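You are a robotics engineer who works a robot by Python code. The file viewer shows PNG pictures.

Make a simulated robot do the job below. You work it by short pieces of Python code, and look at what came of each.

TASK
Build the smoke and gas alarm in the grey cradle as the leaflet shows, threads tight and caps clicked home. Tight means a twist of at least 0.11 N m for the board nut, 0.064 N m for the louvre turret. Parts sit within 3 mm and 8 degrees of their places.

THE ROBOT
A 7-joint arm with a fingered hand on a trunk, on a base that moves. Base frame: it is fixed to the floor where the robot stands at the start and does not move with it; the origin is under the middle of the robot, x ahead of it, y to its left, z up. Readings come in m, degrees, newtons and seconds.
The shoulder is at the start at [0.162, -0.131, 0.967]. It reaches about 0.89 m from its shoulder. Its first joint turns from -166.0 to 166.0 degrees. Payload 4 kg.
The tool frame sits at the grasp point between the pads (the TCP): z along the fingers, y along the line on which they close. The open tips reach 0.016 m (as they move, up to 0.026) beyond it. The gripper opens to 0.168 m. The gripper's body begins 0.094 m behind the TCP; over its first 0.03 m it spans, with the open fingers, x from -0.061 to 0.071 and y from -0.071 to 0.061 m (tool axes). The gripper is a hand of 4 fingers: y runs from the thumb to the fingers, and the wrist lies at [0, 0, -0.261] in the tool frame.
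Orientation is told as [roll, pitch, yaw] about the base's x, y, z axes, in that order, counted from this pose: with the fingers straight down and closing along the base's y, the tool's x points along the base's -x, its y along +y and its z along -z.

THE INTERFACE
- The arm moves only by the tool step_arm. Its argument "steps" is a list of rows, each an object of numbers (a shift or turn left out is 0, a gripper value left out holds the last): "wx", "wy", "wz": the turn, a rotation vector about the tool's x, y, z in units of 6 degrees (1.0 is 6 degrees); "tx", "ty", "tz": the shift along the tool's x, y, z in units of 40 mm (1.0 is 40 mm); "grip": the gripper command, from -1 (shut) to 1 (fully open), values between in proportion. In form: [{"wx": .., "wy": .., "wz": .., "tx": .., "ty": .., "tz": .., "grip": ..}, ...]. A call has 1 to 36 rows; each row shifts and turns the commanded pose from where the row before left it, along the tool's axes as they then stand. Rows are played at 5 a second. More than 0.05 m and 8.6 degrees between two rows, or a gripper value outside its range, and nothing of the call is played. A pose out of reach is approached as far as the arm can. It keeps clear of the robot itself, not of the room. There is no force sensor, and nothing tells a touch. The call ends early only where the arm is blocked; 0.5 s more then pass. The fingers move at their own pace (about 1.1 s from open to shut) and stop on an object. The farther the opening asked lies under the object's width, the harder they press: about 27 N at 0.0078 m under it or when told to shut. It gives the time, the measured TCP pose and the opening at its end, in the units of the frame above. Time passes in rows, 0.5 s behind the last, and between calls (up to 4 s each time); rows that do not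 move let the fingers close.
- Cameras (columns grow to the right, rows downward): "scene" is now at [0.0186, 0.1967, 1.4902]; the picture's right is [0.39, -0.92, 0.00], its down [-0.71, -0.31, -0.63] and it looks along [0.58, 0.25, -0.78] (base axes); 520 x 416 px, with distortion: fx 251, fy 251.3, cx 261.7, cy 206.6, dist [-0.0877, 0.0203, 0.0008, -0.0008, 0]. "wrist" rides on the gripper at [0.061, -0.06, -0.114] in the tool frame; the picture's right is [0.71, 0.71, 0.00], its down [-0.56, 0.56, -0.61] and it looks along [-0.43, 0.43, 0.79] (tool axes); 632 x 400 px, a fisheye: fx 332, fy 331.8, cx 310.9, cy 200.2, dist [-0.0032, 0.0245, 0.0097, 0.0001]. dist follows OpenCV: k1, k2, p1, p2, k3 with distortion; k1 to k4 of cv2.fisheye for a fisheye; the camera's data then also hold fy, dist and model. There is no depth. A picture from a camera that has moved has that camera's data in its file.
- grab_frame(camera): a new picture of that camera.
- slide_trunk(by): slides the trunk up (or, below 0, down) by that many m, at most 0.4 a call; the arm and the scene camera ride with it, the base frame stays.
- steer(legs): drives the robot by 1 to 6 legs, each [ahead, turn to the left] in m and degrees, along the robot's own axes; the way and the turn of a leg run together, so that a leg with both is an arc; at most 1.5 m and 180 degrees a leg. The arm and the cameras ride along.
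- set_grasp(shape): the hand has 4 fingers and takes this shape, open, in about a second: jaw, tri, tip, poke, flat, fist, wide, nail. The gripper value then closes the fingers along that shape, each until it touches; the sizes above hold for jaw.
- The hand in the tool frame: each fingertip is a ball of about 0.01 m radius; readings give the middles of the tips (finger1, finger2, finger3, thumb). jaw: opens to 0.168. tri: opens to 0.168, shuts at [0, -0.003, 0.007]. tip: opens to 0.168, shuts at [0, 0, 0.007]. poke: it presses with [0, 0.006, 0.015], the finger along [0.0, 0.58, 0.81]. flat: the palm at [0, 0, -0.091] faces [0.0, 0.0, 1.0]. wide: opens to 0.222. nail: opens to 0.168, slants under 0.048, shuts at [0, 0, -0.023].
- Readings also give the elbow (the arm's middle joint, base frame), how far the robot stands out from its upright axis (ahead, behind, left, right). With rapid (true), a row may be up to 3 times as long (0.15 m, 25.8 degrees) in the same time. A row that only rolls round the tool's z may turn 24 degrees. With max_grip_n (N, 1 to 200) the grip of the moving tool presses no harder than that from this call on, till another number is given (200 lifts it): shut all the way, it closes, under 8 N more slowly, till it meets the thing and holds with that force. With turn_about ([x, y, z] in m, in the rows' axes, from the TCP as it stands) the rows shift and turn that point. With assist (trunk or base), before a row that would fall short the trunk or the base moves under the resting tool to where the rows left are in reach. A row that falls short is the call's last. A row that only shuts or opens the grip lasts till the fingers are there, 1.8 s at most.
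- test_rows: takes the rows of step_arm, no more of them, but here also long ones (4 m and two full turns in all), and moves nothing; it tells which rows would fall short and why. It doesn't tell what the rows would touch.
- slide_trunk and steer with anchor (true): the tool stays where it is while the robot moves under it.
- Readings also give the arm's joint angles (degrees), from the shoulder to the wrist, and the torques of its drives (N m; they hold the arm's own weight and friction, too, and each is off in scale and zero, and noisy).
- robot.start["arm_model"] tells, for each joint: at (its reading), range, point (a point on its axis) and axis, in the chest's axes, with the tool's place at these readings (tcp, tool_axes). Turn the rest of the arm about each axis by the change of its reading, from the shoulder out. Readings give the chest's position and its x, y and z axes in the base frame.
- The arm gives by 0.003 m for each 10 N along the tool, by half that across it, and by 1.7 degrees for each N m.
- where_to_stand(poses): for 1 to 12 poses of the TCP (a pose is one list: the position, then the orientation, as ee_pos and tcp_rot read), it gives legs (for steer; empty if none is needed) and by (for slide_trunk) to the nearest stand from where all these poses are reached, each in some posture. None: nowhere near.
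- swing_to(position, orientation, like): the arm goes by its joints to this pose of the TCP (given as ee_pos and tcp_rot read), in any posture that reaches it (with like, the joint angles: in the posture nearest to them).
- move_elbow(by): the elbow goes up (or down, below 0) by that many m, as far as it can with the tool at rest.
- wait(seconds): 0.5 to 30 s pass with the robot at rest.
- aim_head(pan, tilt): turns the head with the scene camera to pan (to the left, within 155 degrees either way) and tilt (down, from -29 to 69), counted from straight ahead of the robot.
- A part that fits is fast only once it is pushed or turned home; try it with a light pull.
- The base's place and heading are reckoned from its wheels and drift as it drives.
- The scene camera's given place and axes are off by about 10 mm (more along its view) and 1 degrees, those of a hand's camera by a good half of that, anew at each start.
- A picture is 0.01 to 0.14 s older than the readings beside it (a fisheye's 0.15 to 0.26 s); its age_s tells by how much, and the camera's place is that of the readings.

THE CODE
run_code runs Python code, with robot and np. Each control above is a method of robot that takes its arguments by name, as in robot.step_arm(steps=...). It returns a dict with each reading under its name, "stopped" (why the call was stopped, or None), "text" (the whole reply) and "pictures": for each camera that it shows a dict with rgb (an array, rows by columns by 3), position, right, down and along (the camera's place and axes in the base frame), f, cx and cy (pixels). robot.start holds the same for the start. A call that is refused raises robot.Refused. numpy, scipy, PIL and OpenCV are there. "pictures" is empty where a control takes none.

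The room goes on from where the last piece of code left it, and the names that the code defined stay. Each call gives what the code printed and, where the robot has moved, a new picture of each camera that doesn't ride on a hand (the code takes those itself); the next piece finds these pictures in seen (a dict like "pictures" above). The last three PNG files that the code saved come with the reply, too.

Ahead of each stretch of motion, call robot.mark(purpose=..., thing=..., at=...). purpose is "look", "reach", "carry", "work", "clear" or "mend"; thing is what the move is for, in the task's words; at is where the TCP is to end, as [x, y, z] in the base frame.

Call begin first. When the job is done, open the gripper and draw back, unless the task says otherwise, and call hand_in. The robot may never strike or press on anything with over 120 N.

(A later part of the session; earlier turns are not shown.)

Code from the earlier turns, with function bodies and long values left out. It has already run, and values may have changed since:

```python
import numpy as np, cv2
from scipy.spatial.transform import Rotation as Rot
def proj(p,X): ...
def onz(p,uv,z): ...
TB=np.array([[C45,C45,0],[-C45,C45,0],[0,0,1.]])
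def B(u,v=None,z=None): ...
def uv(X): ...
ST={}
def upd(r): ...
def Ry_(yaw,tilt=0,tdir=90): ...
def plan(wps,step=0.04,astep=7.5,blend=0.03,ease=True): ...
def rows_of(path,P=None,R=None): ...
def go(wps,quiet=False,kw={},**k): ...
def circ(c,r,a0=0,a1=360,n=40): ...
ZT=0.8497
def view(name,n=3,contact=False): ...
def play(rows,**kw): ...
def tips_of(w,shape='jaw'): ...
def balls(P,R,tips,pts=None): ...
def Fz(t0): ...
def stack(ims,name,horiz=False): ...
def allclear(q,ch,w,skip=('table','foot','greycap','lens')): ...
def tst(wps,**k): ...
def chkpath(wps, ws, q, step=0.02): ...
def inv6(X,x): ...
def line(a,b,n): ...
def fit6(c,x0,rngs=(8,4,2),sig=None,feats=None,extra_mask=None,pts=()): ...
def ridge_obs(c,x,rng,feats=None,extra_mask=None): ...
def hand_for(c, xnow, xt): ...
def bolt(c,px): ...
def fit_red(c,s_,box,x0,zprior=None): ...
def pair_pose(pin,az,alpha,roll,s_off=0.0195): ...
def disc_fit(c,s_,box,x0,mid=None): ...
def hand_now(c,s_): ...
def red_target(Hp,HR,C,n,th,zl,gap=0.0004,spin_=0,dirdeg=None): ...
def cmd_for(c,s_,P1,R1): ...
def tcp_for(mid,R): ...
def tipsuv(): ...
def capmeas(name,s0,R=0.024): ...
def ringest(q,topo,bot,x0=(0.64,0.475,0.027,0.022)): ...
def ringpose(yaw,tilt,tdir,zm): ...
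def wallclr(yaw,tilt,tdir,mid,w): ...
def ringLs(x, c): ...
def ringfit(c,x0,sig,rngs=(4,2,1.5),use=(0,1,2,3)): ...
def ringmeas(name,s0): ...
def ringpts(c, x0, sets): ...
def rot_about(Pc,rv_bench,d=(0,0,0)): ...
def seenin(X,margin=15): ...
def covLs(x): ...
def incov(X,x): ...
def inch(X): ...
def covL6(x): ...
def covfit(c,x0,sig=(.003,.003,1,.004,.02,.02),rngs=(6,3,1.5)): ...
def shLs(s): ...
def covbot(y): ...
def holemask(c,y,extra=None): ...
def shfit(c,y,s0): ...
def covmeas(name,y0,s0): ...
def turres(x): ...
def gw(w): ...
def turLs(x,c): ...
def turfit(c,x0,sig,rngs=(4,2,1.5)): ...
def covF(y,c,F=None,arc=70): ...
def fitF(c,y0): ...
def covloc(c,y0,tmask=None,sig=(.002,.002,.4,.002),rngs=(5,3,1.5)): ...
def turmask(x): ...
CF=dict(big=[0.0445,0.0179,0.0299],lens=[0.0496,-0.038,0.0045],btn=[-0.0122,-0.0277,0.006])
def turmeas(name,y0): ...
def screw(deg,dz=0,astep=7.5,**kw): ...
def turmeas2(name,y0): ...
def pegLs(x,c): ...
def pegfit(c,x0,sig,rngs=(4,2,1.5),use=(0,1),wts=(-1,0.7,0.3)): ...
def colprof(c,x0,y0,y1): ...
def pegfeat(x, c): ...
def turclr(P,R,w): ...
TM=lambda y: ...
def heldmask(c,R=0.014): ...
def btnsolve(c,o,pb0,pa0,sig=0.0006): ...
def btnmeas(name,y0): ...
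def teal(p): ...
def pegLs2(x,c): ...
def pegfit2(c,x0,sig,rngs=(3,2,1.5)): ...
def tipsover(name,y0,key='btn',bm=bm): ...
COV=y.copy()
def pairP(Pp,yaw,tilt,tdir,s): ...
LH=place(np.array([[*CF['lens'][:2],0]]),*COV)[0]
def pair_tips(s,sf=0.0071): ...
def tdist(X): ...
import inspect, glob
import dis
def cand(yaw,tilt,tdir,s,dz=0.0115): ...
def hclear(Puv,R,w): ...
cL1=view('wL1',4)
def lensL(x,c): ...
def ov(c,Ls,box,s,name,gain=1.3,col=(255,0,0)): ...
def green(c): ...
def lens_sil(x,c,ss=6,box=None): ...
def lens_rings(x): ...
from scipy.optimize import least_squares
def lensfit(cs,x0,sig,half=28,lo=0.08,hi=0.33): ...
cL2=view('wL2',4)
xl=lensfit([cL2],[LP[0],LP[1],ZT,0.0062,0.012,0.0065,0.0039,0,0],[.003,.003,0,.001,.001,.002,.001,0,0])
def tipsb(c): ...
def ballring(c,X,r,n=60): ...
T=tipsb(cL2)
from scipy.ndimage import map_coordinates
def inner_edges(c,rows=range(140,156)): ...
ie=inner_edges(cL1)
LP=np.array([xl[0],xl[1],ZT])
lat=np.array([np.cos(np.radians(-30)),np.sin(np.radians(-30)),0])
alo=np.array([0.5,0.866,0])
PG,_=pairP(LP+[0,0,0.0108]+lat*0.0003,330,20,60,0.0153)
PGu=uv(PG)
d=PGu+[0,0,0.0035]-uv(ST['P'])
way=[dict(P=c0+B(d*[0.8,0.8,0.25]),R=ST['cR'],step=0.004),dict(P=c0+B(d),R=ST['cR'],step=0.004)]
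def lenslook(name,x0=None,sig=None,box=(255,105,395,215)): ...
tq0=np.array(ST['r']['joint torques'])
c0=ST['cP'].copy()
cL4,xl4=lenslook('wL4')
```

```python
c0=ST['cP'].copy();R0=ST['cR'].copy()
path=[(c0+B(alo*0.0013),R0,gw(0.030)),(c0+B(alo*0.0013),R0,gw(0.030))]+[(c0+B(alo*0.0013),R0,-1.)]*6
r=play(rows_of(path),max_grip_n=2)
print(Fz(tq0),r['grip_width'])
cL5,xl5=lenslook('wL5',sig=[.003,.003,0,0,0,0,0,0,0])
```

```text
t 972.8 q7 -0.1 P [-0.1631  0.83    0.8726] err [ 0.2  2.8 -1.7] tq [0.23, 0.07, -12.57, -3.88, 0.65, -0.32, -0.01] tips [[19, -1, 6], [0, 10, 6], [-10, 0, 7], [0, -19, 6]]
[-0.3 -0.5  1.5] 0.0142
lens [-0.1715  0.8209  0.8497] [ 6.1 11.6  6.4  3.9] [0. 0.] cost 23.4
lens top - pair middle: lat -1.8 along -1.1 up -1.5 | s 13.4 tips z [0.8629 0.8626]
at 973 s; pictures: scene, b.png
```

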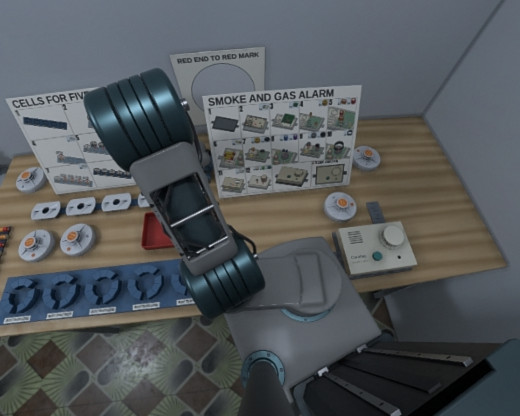

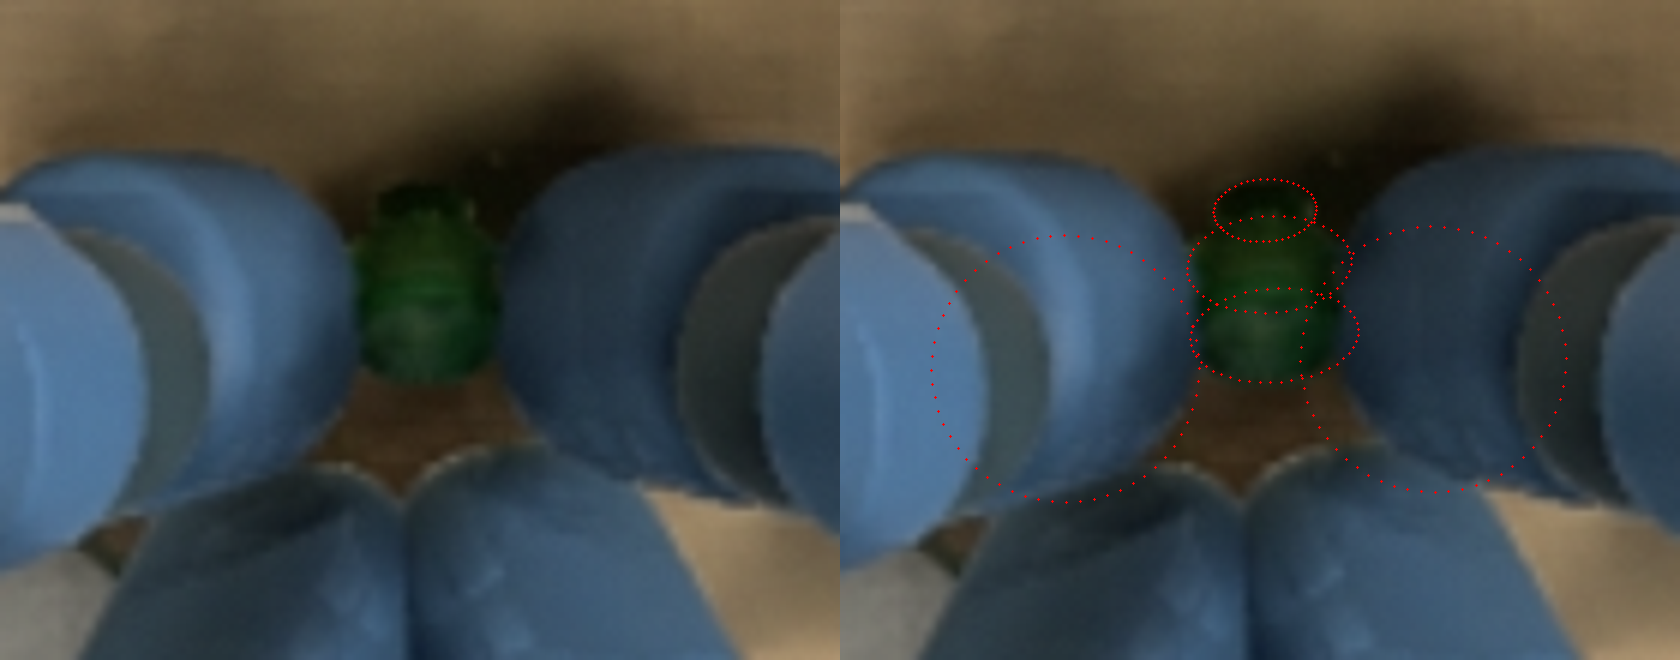

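```python
cL5=view('wL5',12)
xl5=lensfit([cL5],[xl5[0],xl5[1],ZT,0.0061,0.0116,0.0064,0.0039,0,0],[.003,.003,0,0,0,0,0,10,10])
box=(295,120,357,180)
def gam(c,g=0.6,k=1.6):
    q=dict(c);q['rgb']=255*np.clip(np.array(c['rgb'],float)*k/255,0,1)**g;return q
stack([ov(gam(cL4),[],box,9,None,gain=1),ov(gam(cL5),[],box,9,None,gain=1),ov(gam(cL5),lens_rings(xl5),box,9,None,gain=1)],'b.png',horiz=True)
print(np.round(cL5['tips'],4),ST['r']['time_s'])
```

```text
lens [-0.1721  0.8201  0.8497] [ 6.1 11.6  6.4  3.9] [-3.8 -5.7] cost 20.1
[[ 0.0192 -0.0008  0.0062]
 [ 0.      0.0104  0.0062]
 [-0.0105 -0.0004  0.0071]
 [-0.0002 -0.0193  0.0059]] 972.8
at 973 s; pictures: b.png
```

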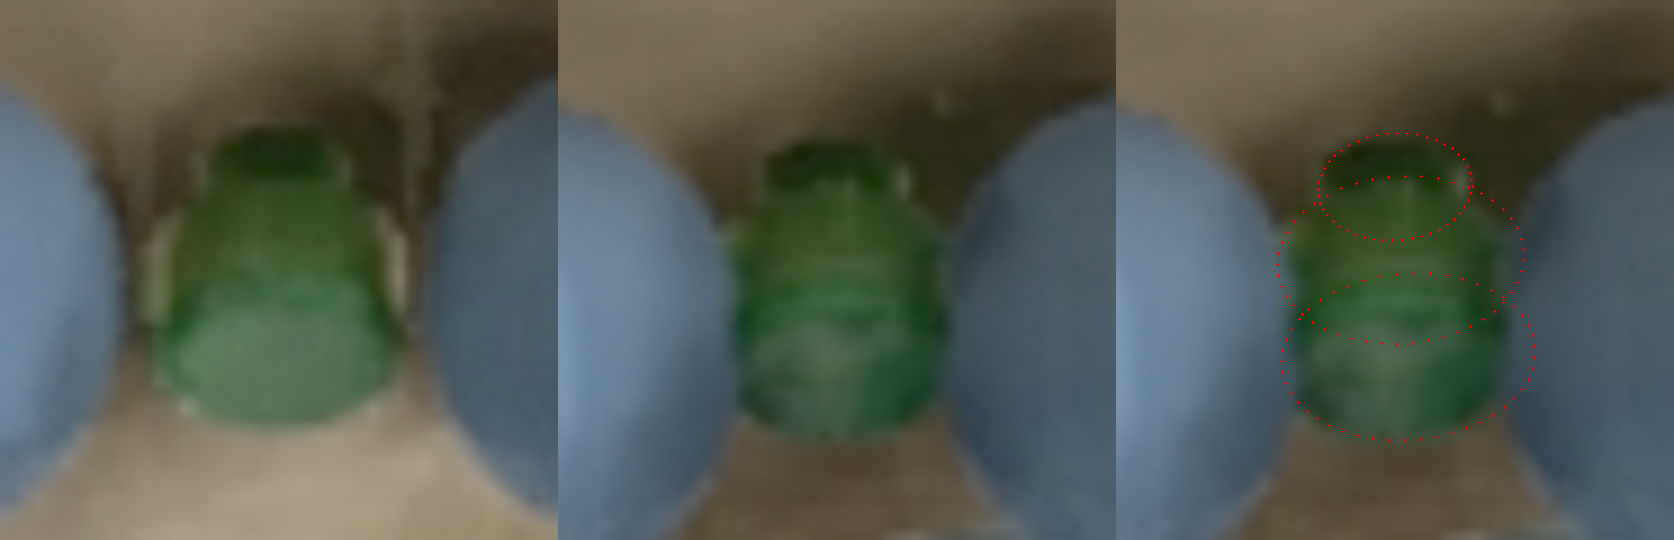

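```python
def ledges(c):
    g=cv2.GaussianBlur(green(c),(0,0),0.6)[120:185,321:331].mean(1)
    hi=np.percentile(g[20:45],50);th=(hi+0.04)/2
    i=np.where(g>th)[0]
    if len(i)==0: return None
    a,b=i.min(),i.max()
    return np.round([120+a-(g[a]-th)/(g[a]-g[a-1]),120+b+(g[b]-th)/(g[b]-g[b+1])],2)
print(ledges(cL4),ledges(cL5))
LHOLE=np.array(LH)
PS,RS=pairP(LHOLE+[0,0,0.0135],185,20,-85,0.0148)
robot.mark(purpose='carry',thing='green lens',at=[float(x) for x in PS])
c0=ST['cP'].copy();R0=ST['cR'].copy()
r=play(rows_of([(c0+B(0,0,z),R0,-1.) for z in (0.002,0.004,0.006)]),settle=2) if False else None
r=go([dict(P=c0+B(0,0,0.006),R=R0,g=-1,step=0.002)],kw=dict(settle=1))
cL6=view('wL6',8);print(ledges(cL6),np.round(cL6['tips'],4))
stack([ov(gam(cL5),[],box,9,None,gain=1),ov(gam(cL6),[],box,9,None,gain=1)],'b.png',horiz=True)
```

```text
[134.4 166. ] [135.46 167.57]
t 974.2 uvz [-0.1624  0.8294  0.8797] rot [14.6, -14.1, -31.9] w 0.0133 wide stop None
  q [-68.6, 63.2, 24.9, 118.3, 17.4, 23.5, -0.5] tq [0.16, -0.32, -13.08, -4.3, 0.7, -0.23, -0.04] chestz 1.1067 base [0.0956 0.3656] 62.7
  err uvz mm [ 0.9  2.2 -0.6] deg [ 19.73  -5.27 -29.77]
[136.65 169.63] [[ 0.0192 -0.0008  0.0062]
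 [ 0.      0.0104  0.0062]
 [-0.0105 -0.0004  0.0071]
 [-0.0002 -0.0193  0.0059]]
at 974 s; pictures: scene, b.png
```

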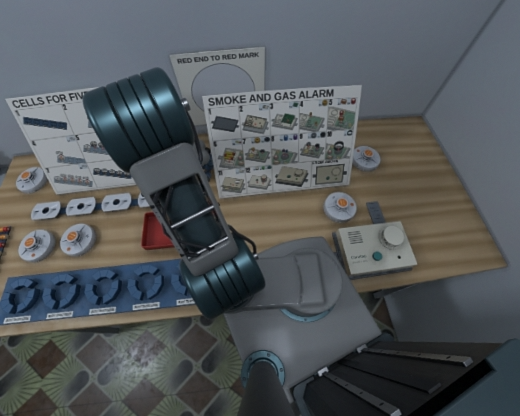

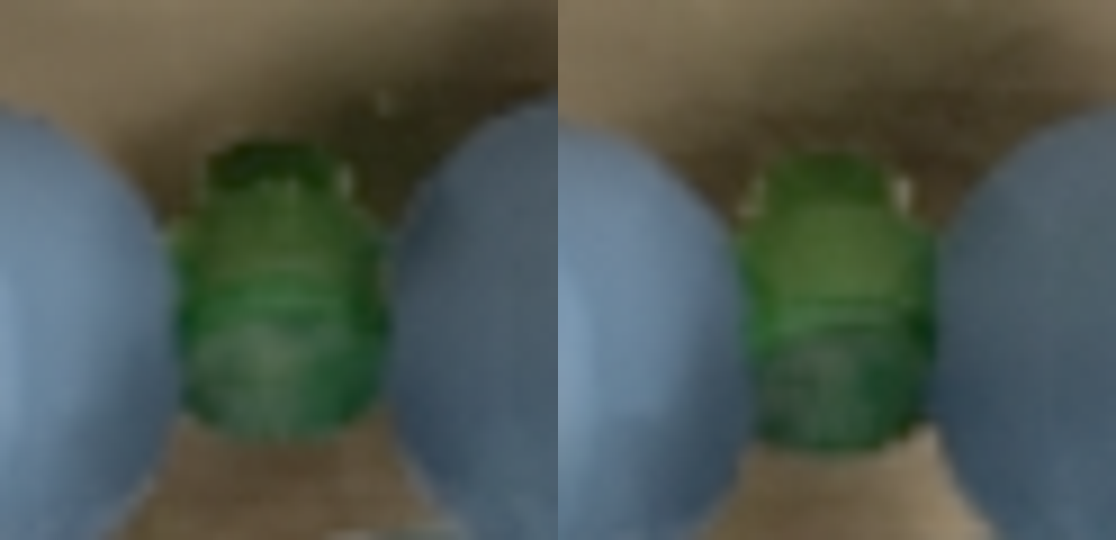

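```python
R0=np.diag([-1.,1,-1])
upd(ST['r']); print(np.round(np.degrees(Rot.from_matrix(ST['R']@ST['cR'].T).as_rotvec()),2))
mine={'c0','d','W','T','l1','l2','E1','E2','g','bx','pc','box','way','q0','q','P','R','LP','PG','RG','PS','RS','lat','alo','bias','prev','pre','tq0','ie','xl','green','gam','ov','cand','hclear','sc','cw','s','f','n','a','o','r','p','t','v','w','row','path','qe','PGu','YL','TL','fn','dz','yaw','tilt','w_'}
import types
def gl(co):
    s={i.argval for i in dis.get_instructions(co) if i.opname=='LOAD_GLOBAL'}
    for k in co.co_consts:
        if isinstance(k,types.CodeType): s|=gl(k)
    return s
for nme in ['go','plan','run','rows_of','play','pairP','Ry_','gw','ik','fkb','allclear','chkpath','tst','tdist','envd','envd0','view','snap','cal','covloc','covF','place','efit','findedge','Fz','jaxes','rot_about','upd','show','over','stack','circ','automask','camT','ball','handpts','armpts','tipsover','TM','chest','B','uv','avg']:
    x_=gl(globals()[nme].__code__)&mine
    if x_: print(nme,x_)
cL6=view('wL6',8)
print(np.round(cL6['tips'],4),np.round(ST['r']['fingertips'],4))
xl6=lensfit([cL6],[-0.170,0.8205,ZT+0.0065,0.0061,0.0116,0.0064,0.0039,0,0],[.003,.003,0,0,0,0,0,10,10])
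stack([ov(gam(cL6),[],box,9,None,gain=1),ov(gam(cL6),lens_rings(xl6),box,9,None,gain=1)],'b.png',horiz=True)
```

```text
[ 0.08 -0.17 -0.08]
[[ 0.0192 -0.0008  0.0062]
 [ 0.      0.0104  0.0062]
 [-0.0105 -0.0004  0.0071]
 [-0.0002 -0.0193  0.0059]] [[ 0.0192 -0.0008  0.0062]
 [ 0.      0.0104  0.0062]
 [-0.0105 -0.0004  0.0071]
 [-0.0002 -0.0193  0.0059]]
lens [-0.1691  0.8197  0.8562] [ 6.1 11.6  6.4  3.9] [-0.6  1.7] cost 10.7
at 974 s; pictures: b.png
```

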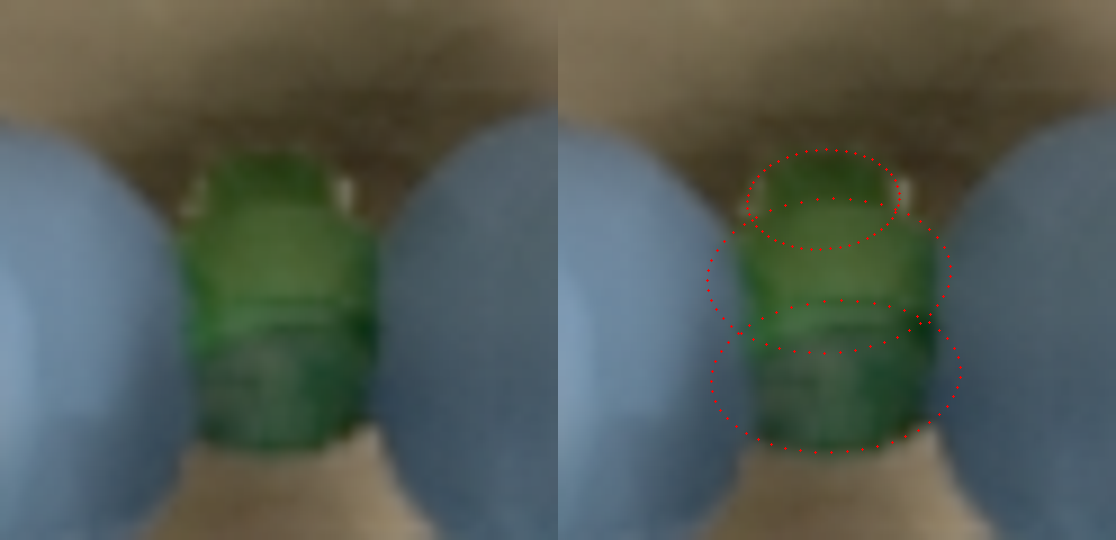

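```python
e6=ledges(cL6)
upd(robot.wait(seconds=2))
cL7=view('wL7',8);print(e6,ledges(cL7),np.round(cL7['tips'],4),ST['r']['grip_width'])
stack([ov(gam(cL6),[],box,9,None,gain=1),ov(gam(cL7),[],box,9,None,gain=1)],'b.png',horiz=True)
```

```text
[136.61 169.59] [136.53 169.62] [[ 0.0192 -0.0008  0.0062]
 [ 0.      0.0104  0.0062]
 [-0.0105 -0.0004  0.0071]
 [-0.0002 -0.0193  0.0059]] 0.0133
at 976 s; pictures: scene, b.png
```

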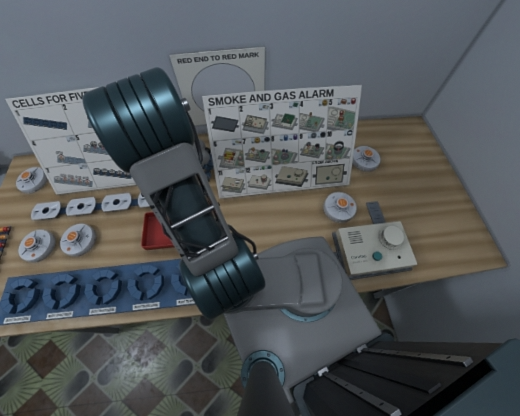

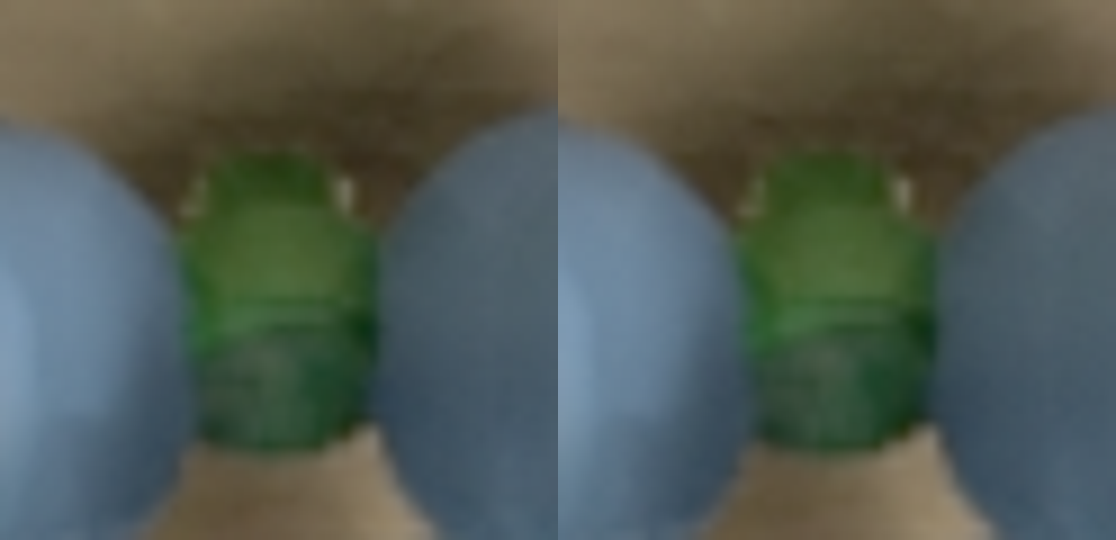

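```python
xl7=lensfit([cL7],[-0.170,0.8195,ZT+0.0072,0.0061,0.0116,0.0064,0.0039,0,0],[.003,.003,0,0,0,0,0,0,0])
LB=cL7['tR'].T@(B(xl7[0],xl7[1],xl7[2])-cL7['tP']); LAX=cL7['tR'].T@np.array([0,0,1.]); print('stem bottom in tool',np.round(LB*1000,1),np.round(LAX,3))
RS=Ry_(185,20,-85); PS=B(LHOLE)-RS@LB; print(np.round(uv(PS),4))
def RL(y,t=20): return Ry_(y,t,y-270)
out_=[(-0.168,0.8305,0.888),(-0.178,0.828,0.897),(-0.188,0.821,0.903),(-0.195,0.808,0.908),(-0.196,0.788,0.924),(-0.19,0.75,0.948)]
bias=np.array([-0.0005,-0.002,0.001])
wayo=[dict(P=B(np.array(w_)+bias),R=RL(330),step=s_) for w_,s_ in zip(out_,(0.006,0.008,0.010,0.013,0.018,0.028))]
wayc=[dict(P=B(-0.15,0.70,0.972),R=RL(318,16),step=0.035),dict(P=B(0,0.69,0.985),R=RL(278,12),step=0.04),dict(P=B(0.20,0.64,0.988),R=RL(228,15),step=0.04),dict(P=B(0.32,0.51,0.975),R=RL(193,20),step=0.04),dict(P=PS+B(0,0,0.045),R=RS,step=0.03),dict(P=PS+B(0,0,0.022),R=RS,step=0.015)]
qn=np.array(ST['r']['joint angles'])
allw=[dict(P=ST['P'],R=ST['R'])]+[dict(P=B(w_),R=RL(330)) for w_ in out_]+wayc+[dict(P=PS,R=RS)]
qe=chkpath(allw,[0.02]*len(allw),qn,step=0.05)
print(allclear(qe,None,0.02))
print(tst(wayo+wayc), len(plan(wayo+wayc)))
def tclear(P_,R_,tips):
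    X,r_,nm=balls(P_,R_,tips);dd=tdist(X)-r_;i=np.argmin(dd);return round(dd[i]*1000,1),nm[i]
for dz in (0,0.01,0.022,0.045): print(dz,tclear(PS+B(0,0,dz),RS,pair_tips(0.014)),tclear(PS+B(0,0,dz),RS,tips_of(0.031)))
```

```text
lens [-0.1695  0.8188  0.8569] [ 6.1 11.6  6.4  3.9] [0. 0.] cost 11.3
stem bottom in tool [ 13.8 -13.   18. ] [-0.242  0.243 -0.939]
[0.3487 0.4505 0.9214]
[-0.165  0.83   0.884] 0.02 [-69  63  24 118  18  24  -1] (7.9, 'fing') (26.0, 'fing') 128.1 67.7
[-0.168  0.831  0.888] 0.02 [-69  63  24 117  18  25  -1] (9.6, 'fing') (25.8, 'fing') 127.5 70.4
[-0.173  0.829  0.893] 0.02 [-69  62  24 117  18  27   0] (11.9, 'fing') (25.1, 'fing') 128.7 75.4
[-0.178  0.828  0.897] 0.02 [-69  62  23 116  19  28   0] (14.4, 'fing') (24.4, 'fing') 130.0 80.4
[-0.183  0.825  0.9  ] 0.02 [-70  61  23 116  19  28   1] (16.2, 'fing') (24.7, 'fing') 133.5 85.4
[-0.188  0.821  0.903] 0.02 [-70  61  22 116  19  29   1] (18.0, 'fing') (21.3, 'fing') 137.0 90.4
[-0.192  0.815  0.906] 0.02 [-71  61  22 117  20  29   2] (17.3, 'fing') (20.8, 'fing') 143.5 93.9
[-0.195  0.808  0.908] 0.02 [-72  61  21 117  20  30   3] (16.6, 'fing') (22.1, 'fing') 150.0 97.4
[-0.196  0.798  0.916] 0.02 [-73  61  19 118  20  31   3] (14.0, 'fing') (31.2, 'fing') 160.0 97.9
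[-0.196  0.788  0.924] 0.02 [-74  61  17 119  21  32   3] (14.9, 'fing') (41.8, 'fing') 170.0 98.8
[-0.193  0.769  0.936] 0.02 [-76  63  13 122  21  33   3] (23.6, 'fing') (63.5, 'fing') 189.0 99.9
[-0.19   0.75   0.948] 0.02 [-79  64   9 124  22  35   3] (36.8, 'fing') (85.6, 'fing') 208.0 105.2
[-0.17   0.725  0.96 ] 0.02 [-80  67   4 127  22  39   7] (43.5, 'fing') (117.6, 'fing') 229.4 105.7
[-0.15   0.7    0.972] 0.02 [-81  70  -1 130  21  44  10] (55.4, 'fing') (151.4, 'fing') 251.5 110.1
[-0.112  0.698  0.975] 0.02 [-79  75  -4 132  21  46  13] (52.7, 'fing') (174.8, 'fing') 252.3 86.8
[-0.075  0.695  0.978] 0.02 [-76  80  -6 133  20  48  15] (56.2, 'fing') (188.0, 'fing') 254.7 65.9
[-0.038  0.692  0.982] 0.02 [-72  84  -7 133  20  49  17] (61.0, 'fing') (209.0, 'fing') 258.7 65.2
[0.    0.69  0.985] 0.02 [-68  89  -8 133  19  51  18] (67.1, 'fing') (236.9, 'fing') 264.2 72.1
[0.04  0.68  0.986] 0.02 [-64  93  -8 133  20  52  19] (69.6, 'fing') (263.9, 'cam') 276.2 77.0
[0.08  0.67  0.986] 0.02 [-59  97  -8 133  21  52  20] (71.9, 'fing') (282.8, 'cam') 275.4 101.7
[0.12  0.66  0.987] 0.02 [-54 101  -6 131  22  52  20] (75.4, 'fing') (309.4, 'cam') 273.2 121.3
[0.16  0.65  0.987] 0.02 [-49 103  -3 128  24  52  21] (80.3, 'fing') (343.5, 'cam') 272.8 105.6
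[0.2   0.64  0.988] 0.02 [-43 105   0 125  25  52  23] (86.8, 'fing') (384.4, 'cam') 270.6 91.9
[0.23  0.608 0.985] 0.02 [-38 108   2 124  27  51  22] (109.2, 'cam') (427.9, 'cam') 288.2 115.9
[0.26  0.575 0.982] 0.02 [-33 111   5 122  28  50  22] (123.5, 'cam') (468.8, 'fore') 307.9 127.7
[0.29  0.543 0.978] 0.02 [-28 113   8 118  30  50  22] (140.0, 'cam') (476.6, 'fore') 330.2 145.7
[0.32  0.51  0.975] 0.02 [-22 114  13 114  32  50  22] (158.8, 'cam') (486.7, 'fore') 348.7 177.3
[0.334 0.48  0.971] 0.02 [-18 117  15 112  31  49  20] (181.6, 'cam') (499.2, 'fore') 373.2 207.2
[0.349 0.45  0.966] 0.02 [-14 119  17 110  31  48  18] (207.2, 'cam') (515.0, 'fore') 397.9 238.2
[0.349 0.45  0.955] 0.02 [-14 119  18 110  30  46  20] (201.7, 'cam') (516.3, 'fore') 398.4 233.3
[0.349 0.45  0.943] 0.02 [-14 120  20 111  29  45  21] (196.1, 'cam') (517.8, 'fore') 398.9 228.4
[0.349 0.45  0.932] 0.02 [-14 120  21 112  28  43  22] (190.9, 'cam') (519.4, 'fore') 399.3 223.7
[0.349 0.45  0.921] 0.02 [-14 120  22 112  27  41  23] (185.6, 'cam') (521.0, 'fore') 399.6 219.1
{'l1': (185.6, 'cam'), 'l2': (521.0, 'fore'), 'wall': (399.6, 'fore'), 'rwall': (295.9, 'fing'), 'rib': (219.1, 'cam')}
(31, 'every row is in reach\nfingertips at the last pose, as now bent (base frame): [[0.584, 0.072, 0.93], [0.565, 0.061, 0.936], [0.554, 0.07, 0.936], [0.562, 0.089, 0.93]]') 34
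0 (np.float64(7.7), 'finger1') (np.float64(7.0), 'finger1')
0.01 (np.float64(13.3), 'finger1') (np.float64(11.9), 'finger1')
0.022 (np.float64(20.8), 'finger1') (np.float64(18.8), 'finger1')
0.045 (np.float64(36.8), 'finger1') (np.float64(34.5), 'finger1')
at 976 s; pictures: scene
```

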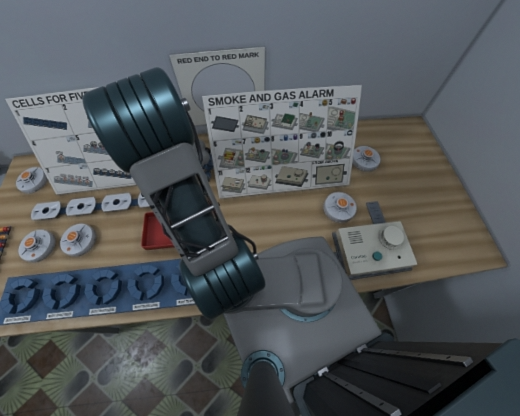

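```python
robot.mark(purpose='carry',thing='green lens',at=[float(x) for x in PS])
r=go(wayo+wayc,kw=dict(settle=2))
cS1=view('wS1',6);print(ledges(cL7),ledges(cS1),np.round(cS1['tips'],4))
def heldx(c): 
    b_=uv(c['tP']+c['tR']@LB);a_=uv(c['tR']@LAX)
    t_=b_+a_*0.0116
    return np.array([t_[0],t_[1],t_[2]-0.0116,0.0061,0.0116,0.0064,0.0039,np.degrees(np.arctan2(a_[0],a_[2])),np.degrees(np.arctan2(a_[1],a_[2]))])
ov(cS1,[circ(LHOLE,0.0045)]+lens_rings(heldx(cS1)),(0,0,632,400),2.5,'a.png',gain=1.1)
ov(cS1,[circ(LHOLE,0.0045)]+lens_rings(heldx(cS1)),(275,80,375,190),9,'b.png',gain=1.1)
```

```text
t 983.9 uvz [0.3501 0.4529 0.9404] rot [14.2, -13.9, -177.2] w 0.0132 wide stop None
  q [-11.3, 117.4, 18.4, 112.8, 28.1, 44.2, 21.5] tq [0.57, -0.42, -11.94, -5.04, 0.78, -0.08, -0.02] chestz 1.1053 base [0.0956 0.3656] 62.7
  err uvz mm [ 1.4  2.4 -3. ] deg [ 0.22  0.1  -0.48]
[136.53 169.62] [137.67 169.63] [[ 0.0192 -0.0008  0.0062]
 [ 0.      0.0104  0.0062]
 [-0.0105 -0.0004  0.0071]
 [ 0.0004 -0.0188  0.006 ]]
at 984 s; pictures: scene, a.png, b.png
```

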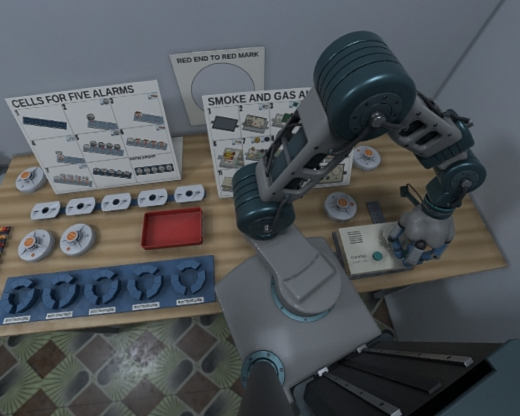

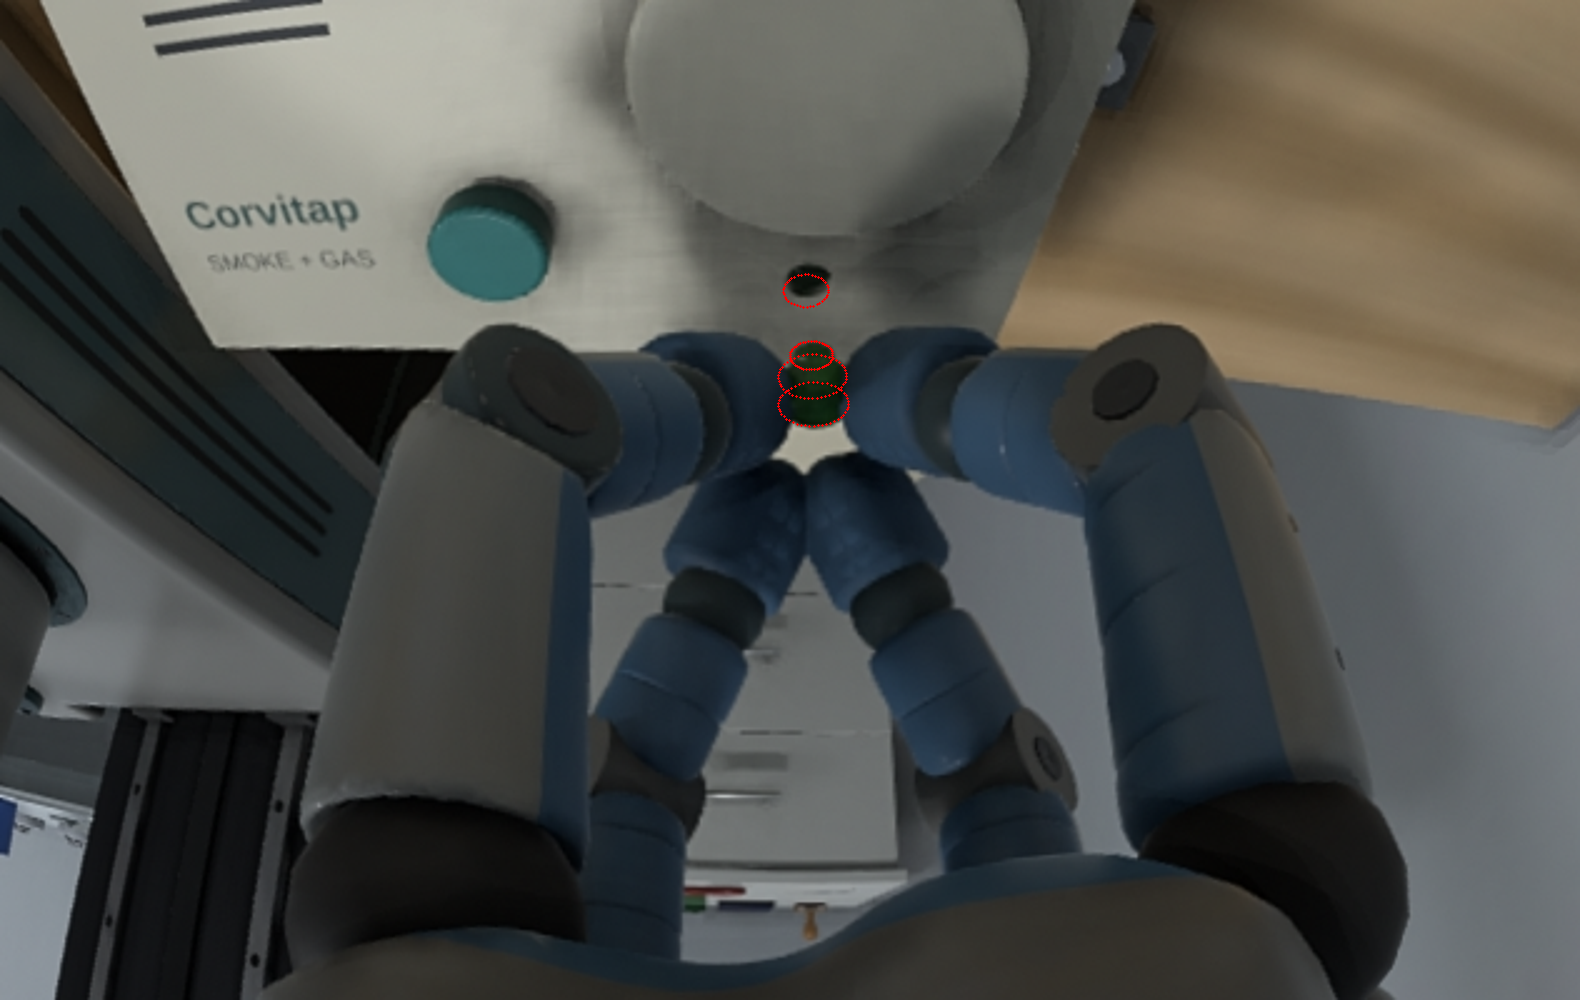

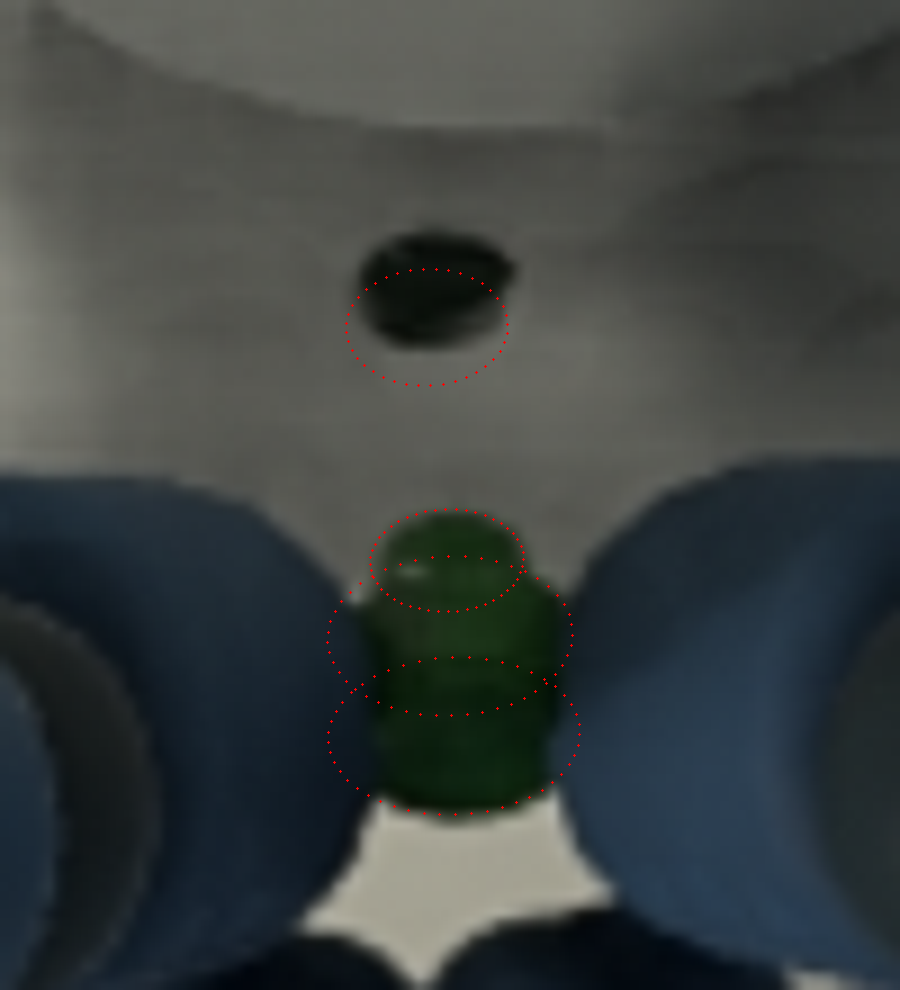

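```python
print(COV, {k:np.round(np.mean(v,0),4) if hasattr(v,'shape') else type(v) for k,v in CF.items()})
BM_=inspect.signature(tipsover).parameters['bm'].default
y1=covloc(cS1,COV,TM(COV)+BM_,rngs=(7,4,2))
print(y1)
def holefit(c,z,x0,half=16,R_=None):
    pc=proj(c,B(x0[0],x0[1],z));bx_=(int(pc[0])-half,int(pc[1])-half,int(pc[0])+half,int(pc[1])+half)
    I=np.array(c['rgb'],float).mean(2)
    pts=[]
    for a in np.radians(np.arange(0,360,10)):
        rr=np.linspace(0.002,0.007,51);X=np.c_[x0[0]+rr*np.cos(a),x0[1]+rr*np.sin(a),np.full(51,z)]
        p=proj(c,X@TB.T);pr=map_coordinates(I,[p[:,1],p[:,0]],order=1)
        lo,hi=pr[:15].min(),np.median(pr[-8:]);
        if hi-lo<15: continue
        i=np.where(pr<(lo+hi)/2)[0].max()
        if i<49: pts.append(X[i,:2]+(X[i+1,:2]-X[i,:2])*((lo+hi)/2-pr[i])/(pr[i+1]-pr[i]))
    pts=np.array(pts)
    s=least_squares(lambda x:np.hypot(*(pts-x[:2]).T)-(x[2] if R_ is None else R_),[x0[0],x0[1],0.0045],loss='soft_l1',f_scale=0.0002)
    return s.x,pts
h0=uv(onz(cS1,(275+434/9-0.5,80+290/9-0.5),0.898));hx,hp=holefit(cS1,0.898,h0);print(np.round(h0,4),np.round(hx,4),len(hp))
print(np.round(heldx(cS1),4))
stack([ov(gam(cS1),[circ([hx[0],hx[1],0.898],hx[2])],(300,95,348,130),14,None,gain=1),ov(gam(cS1),[],(300,95,348,130),14,None,gain=1)],'b.png',horiz=True)
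```

```text
[ 0.2988  0.5004 -0.2436  0.898 ] {'big': <class 'list'>, 'lens': <class 'list'>, 'btn': <class 'list'>}
fit [ 0.2995  0.5025 -0.7941  0.8968] n 48 med 0.1 inl 0.98
[ 0.2995  0.5025 -0.7941  0.8968]
[0.3483 0.4651 0.898 ] [0.3483 0.4651 0.0042] 36
[ 0.3485  0.4644  0.9178  0.0061  0.0116  0.0064  0.0039  0.1137 -0.2523]
at 984 s; pictures: b.png
```

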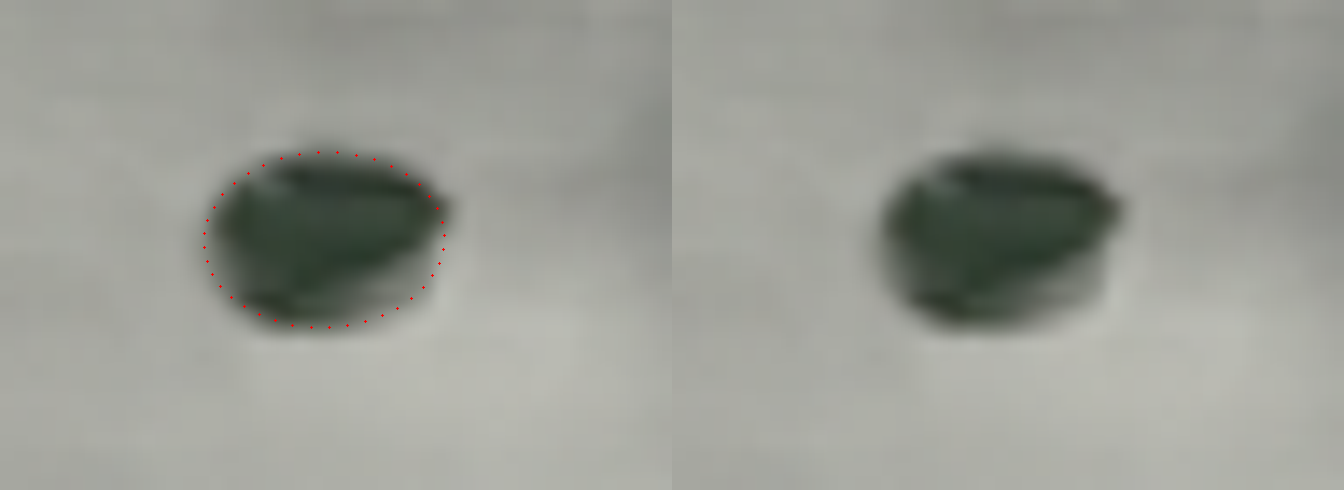

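```python
ZC=0.897
hx,_=holefit(cS1,ZC,[0.3483,0.4642]);print(hx)
inw=np.array([np.cos(np.radians(-85)),np.sin(np.radians(-85)),0]);sid=np.array([-inw[1],inw[0],0])
def stemb(c): return uv(c['tP']+c['tR']@LB)
dd=np.array([hx[0],hx[1],ZC+0.009])+inw*0.0013-stemb(cS1);print(np.round(dd*1000,1))
r=go([dict(P=ST['cP']+B(dd),R=ST['cR'],step=0.005)],kw=dict(settle=2))
cS2=view('wS2',8);print(ledges(cS2))
y2=covloc(cS2,y1,TM(y1)+BM_,rngs=(4,2,1.5))
hx2,_=holefit(cS2,ZC,hx);print(np.round(hx2,4),np.round(stemb(cS2),4))
tq1=np.array(ST['r']['joint torques'])
bxs=(295,105,355,180)
stack([ov(gam(cS2),[],bxs,12,None,gain=1),ov(gam(cS2),[circ([hx2[0],hx2[1],ZC],hx2[2])]+lens_rings(heldx(cS2)),bxs,12,None,gain=1)],'b.png',horiz=True)
```

```text
[0.3484 0.4642 0.0043]
[  0.   -1.5 -11.8]
t 985.1 uvz [0.3484 0.4499 0.9294] rot [14.2, -13.9, -177.1] w 0.0132 wide stop None
  q [-11.3, 118.0, 19.7, 113.8, 27.0, 42.0, 22.5] tq [0.06, -0.02, -12.5, -4.35, 0.7, -0.19, -0.01] chestz 1.1053 base [0.0956 0.3656] 62.7
  err uvz mm [-0.3  1.  -2.2] deg [ 0.22  0.1  -0.38]
[137.48 169.64]
fit [ 0.299   0.5005 -0.4587  0.8985] n 40 med 0.08 inl 0.97
[0.3508 0.4654 0.0074] [0.3477 0.4618 0.9076]
at 985 s; pictures: scene, b.png
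```

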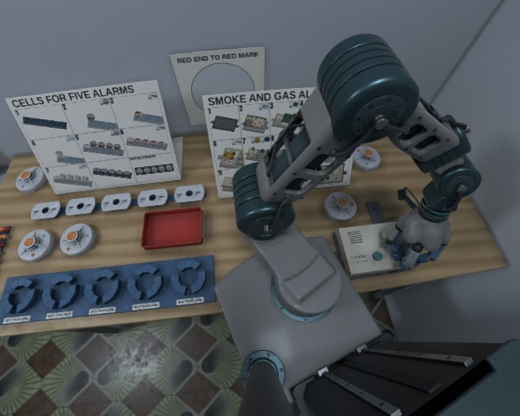

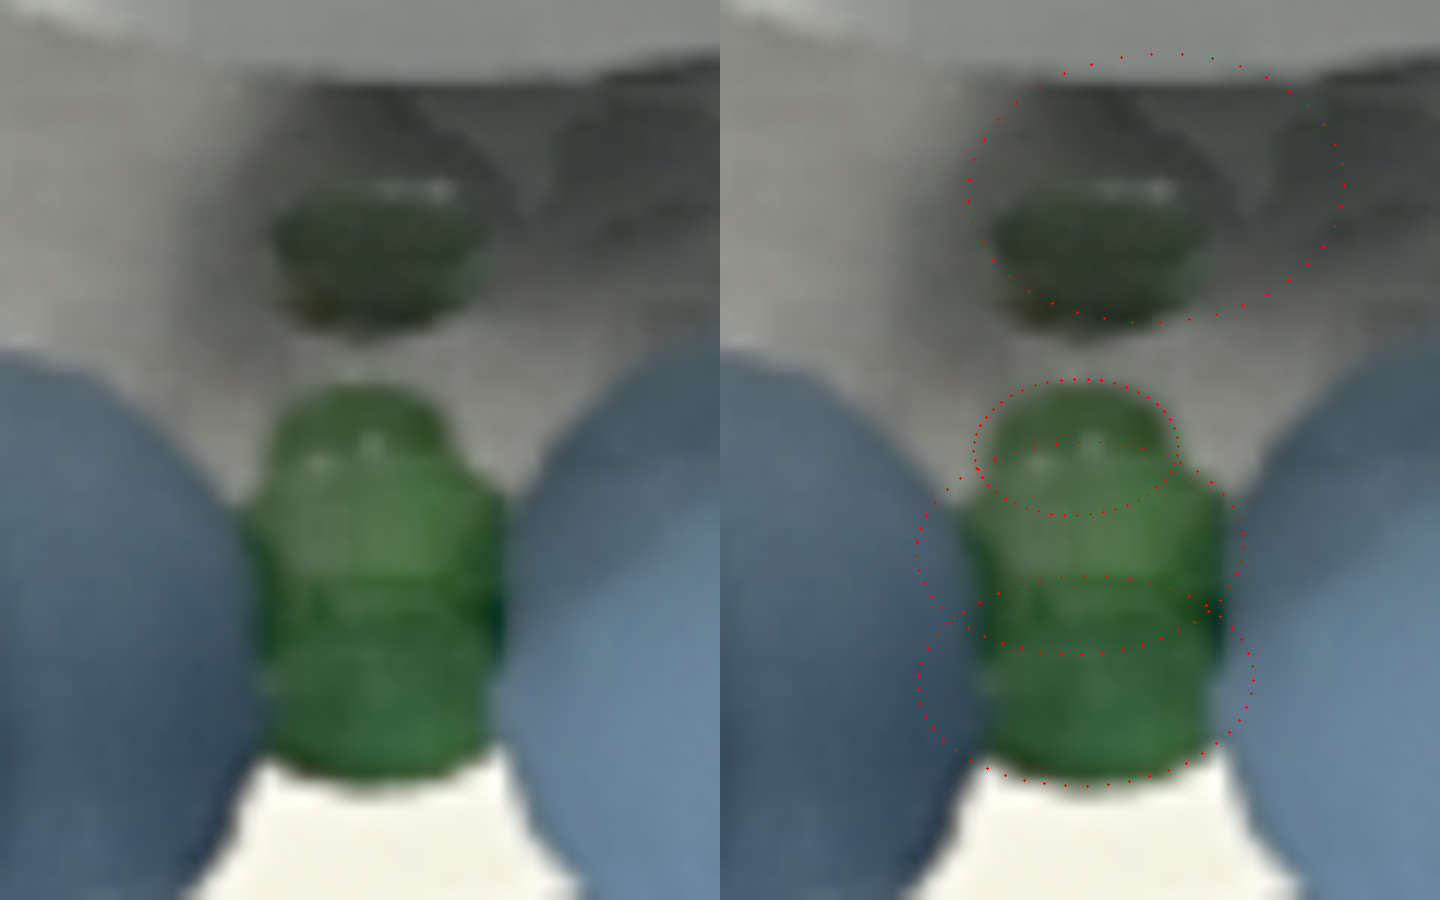

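```python
def cov2(c,y0,z=None):
    y0=np.array(y0,float)
    if z is not None: y0[3]=z
    return covloc(c,y0,TM(y0)+BM_,sig=(0.002,0.002,0.4,0.002 if z is None else 1e-6),rngs=(4,2,1.5))
def tocov(y,X):
    a=np.radians(y[2]);d_=np.array(X[:2])-y[:2];return np.array([np.cos(a)*d_[0]+np.sin(a)*d_[1],-np.sin(a)*d_[0]+np.cos(a)*d_[1]])
def fromcov(y,L_):
    a=np.radians(y[2]);return np.array([y[0]+np.cos(a)*L_[0]-np.sin(a)*L_[1],y[1]+np.sin(a)*L_[0]+np.cos(a)*L_[1],y[3]])
for z in (0.897,0.8985):
    for c,px in ((cS1,(275+434/9-0.5,80+290/9-0.5)),(cS2,(326.0,126.5))):
        y=cov2(c,y2,z);h=uv(onz(c,px,z));print(z,np.round(h,4),'in cover',np.round(tocov(y,h)*1000,2),'stem-hole',np.round((stemb(c)-h)*1000,1))
print(np.round(np.mean(np.asarray(CF['lens'][0] if isinstance(CF['lens'][0],np.ndarray) else CF['lens']),0),4) if True else '')
ov(cS2,[],(0,0,632,400),2.5,'a.png',gain=1.1)
```

```text
fit [ 0.2995  0.5026 -0.8087  0.897 ] n 49 med 0.15 inl 0.98
0.897 [0.3484 0.4642 0.897 ] in cover [ 49.43 -37.75] stem-hole [ 0.1  0.2 20.8]
fit [ 0.2999  0.4988 -0.3531  0.897 ] n 22 med 0.15 inl 0.95
0.897 [0.349  0.4613 0.897 ] in cover [ 49.34 -37.22] stem-hole [-1.3  0.5 10.6]
fit [ 0.2987  0.5031 -0.9075  0.8985] n 21 med 0.14 inl 0.9
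0.8985 [0.3482 0.4656 0.8985] in cover [ 50.16 -36.73] stem-hole [ 0.3 -1.1 19.3]
fit [ 0.2991  0.5005 -0.4258  0.8985] n 40 med 0.09 inl 0.97
0.8985 [0.3487 0.4628 0.8985] in cover [ 49.96 -37.41] stem-hole [-1.  -1.   9.1]
0.0054
at 985 s; pictures: a.png
```

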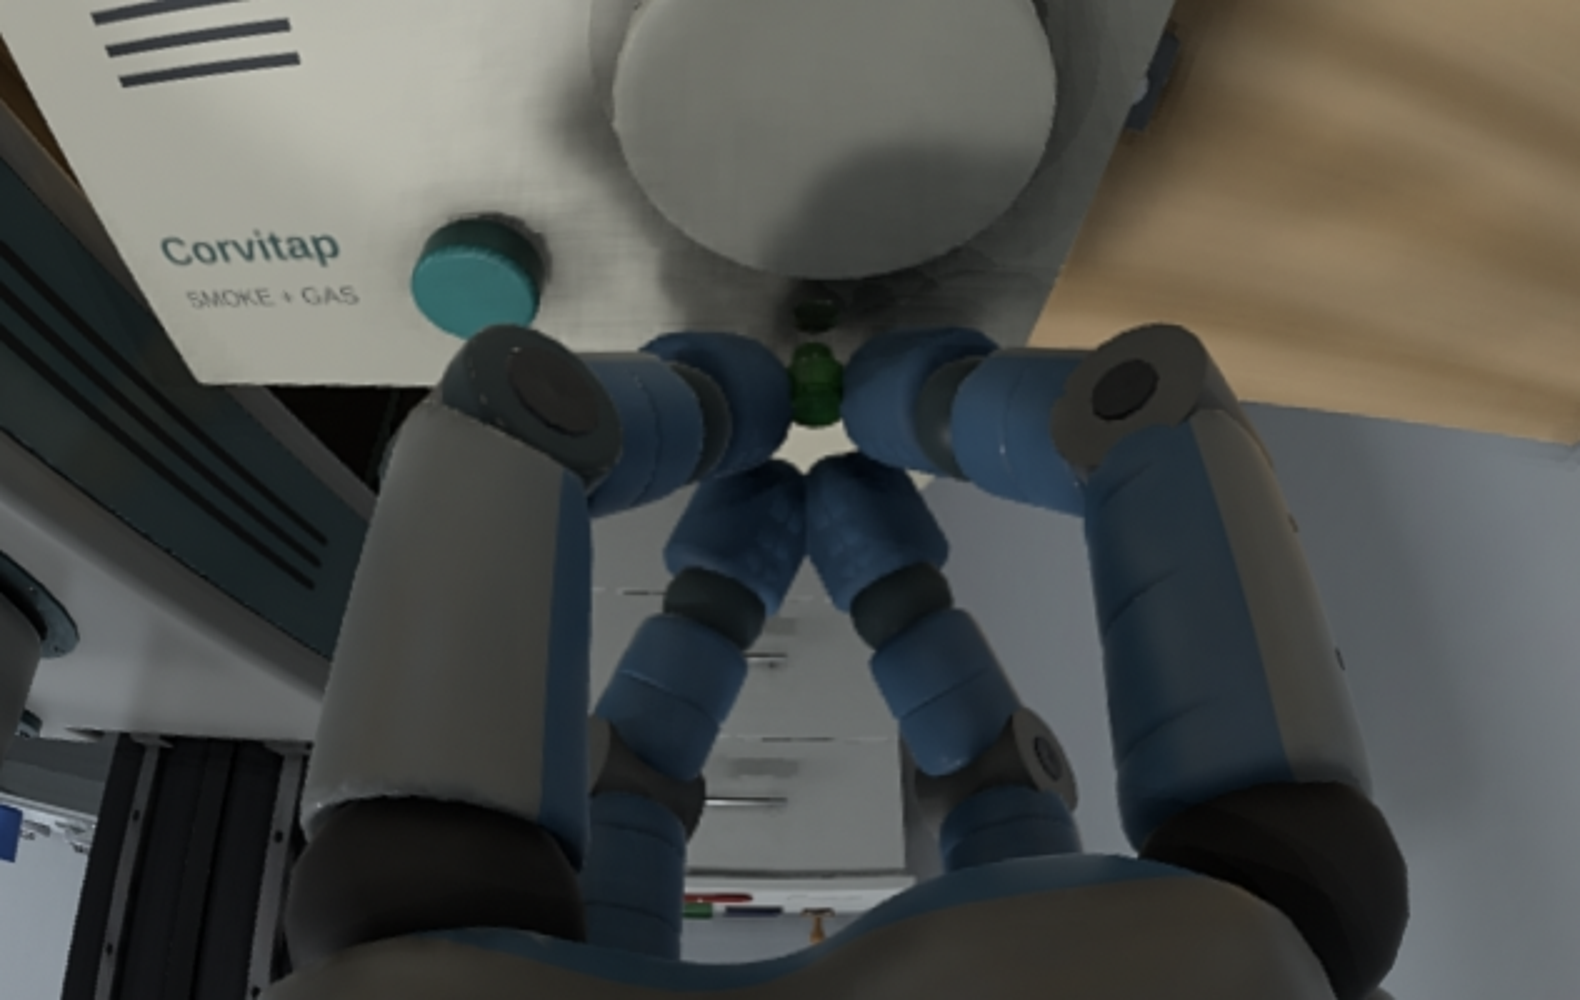

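```python
HC=np.array([0.04965,-0.03765])
r=go([dict(P=ST['cP']+B(0.0012,0.0,-0.0078),R=ST['cR'],step=0.003)],kw=dict(settle=2))
def seatlook(name,y0,fit=True):
    c=view(name,8);y=cov2(c,y0);h=fromcov(y,HC);x=heldx(c)
    if fit: x=lensfit([c],x,[.002,.002,0,0,0,0,0,0,0]) 
    b_=lens_rings(x)[2].mean(0)
    print('ledges',ledges(c),'stem-hole side %.1f inward %.1f up %.1f'%((b_-h)@sid*1000,(b_-h)@inw*1000,(b_-h)[2]*1000),'px stem',np.round(proj(c,B(b_)),1),'hole',np.round(proj(c,B(h)),1),'F',Fz(tq1))
    bx_=(295,115,355,180);g_=gam(c,0.55,2.0)
    stack([ov(g_,[],bx_,12,None,gain=1),ov(g_,[circ(h,0.00425)]+lens_rings(x)[::2],bx_,12,None,gain=1)],'b.png',horiz=True)
    return c,y,x
cS3,y3,x3=seatlook('wS3',y2)
```

```text
t 986.6 uvz [0.3497 0.4503 0.9211] rot [14.2, -13.9, -177.1] w 0.0132 wide stop None
  q [-11.2, 118.0, 20.8, 114.0, 26.5, 40.8, 23.1] tq [0.3, -0.08, -12.38, -4.38, 0.68, -0.15, -0.02] chestz 1.1053 base [0.0956 0.3656] 62.7
  err uvz mm [-0.2  1.3 -2.7] deg [ 0.22  0.1  -0.38]
fit [ 0.2993  0.5013 -0.1141  0.8986] n 42 med 0.14 inl 1.0
lens [0.3493 0.4614 0.8997] [ 6.1 11.6  6.4  3.9] [ 0.1 -0.2] cost 41.2
ledges [136.02 170.44] stem-hole side 0.2 inward 2.1 up 1.2 px stem [324.6 142. ] hole [324.3 137. ] F [0.  0.  0.2]
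at 987 s; pictures: scene, b.png
```

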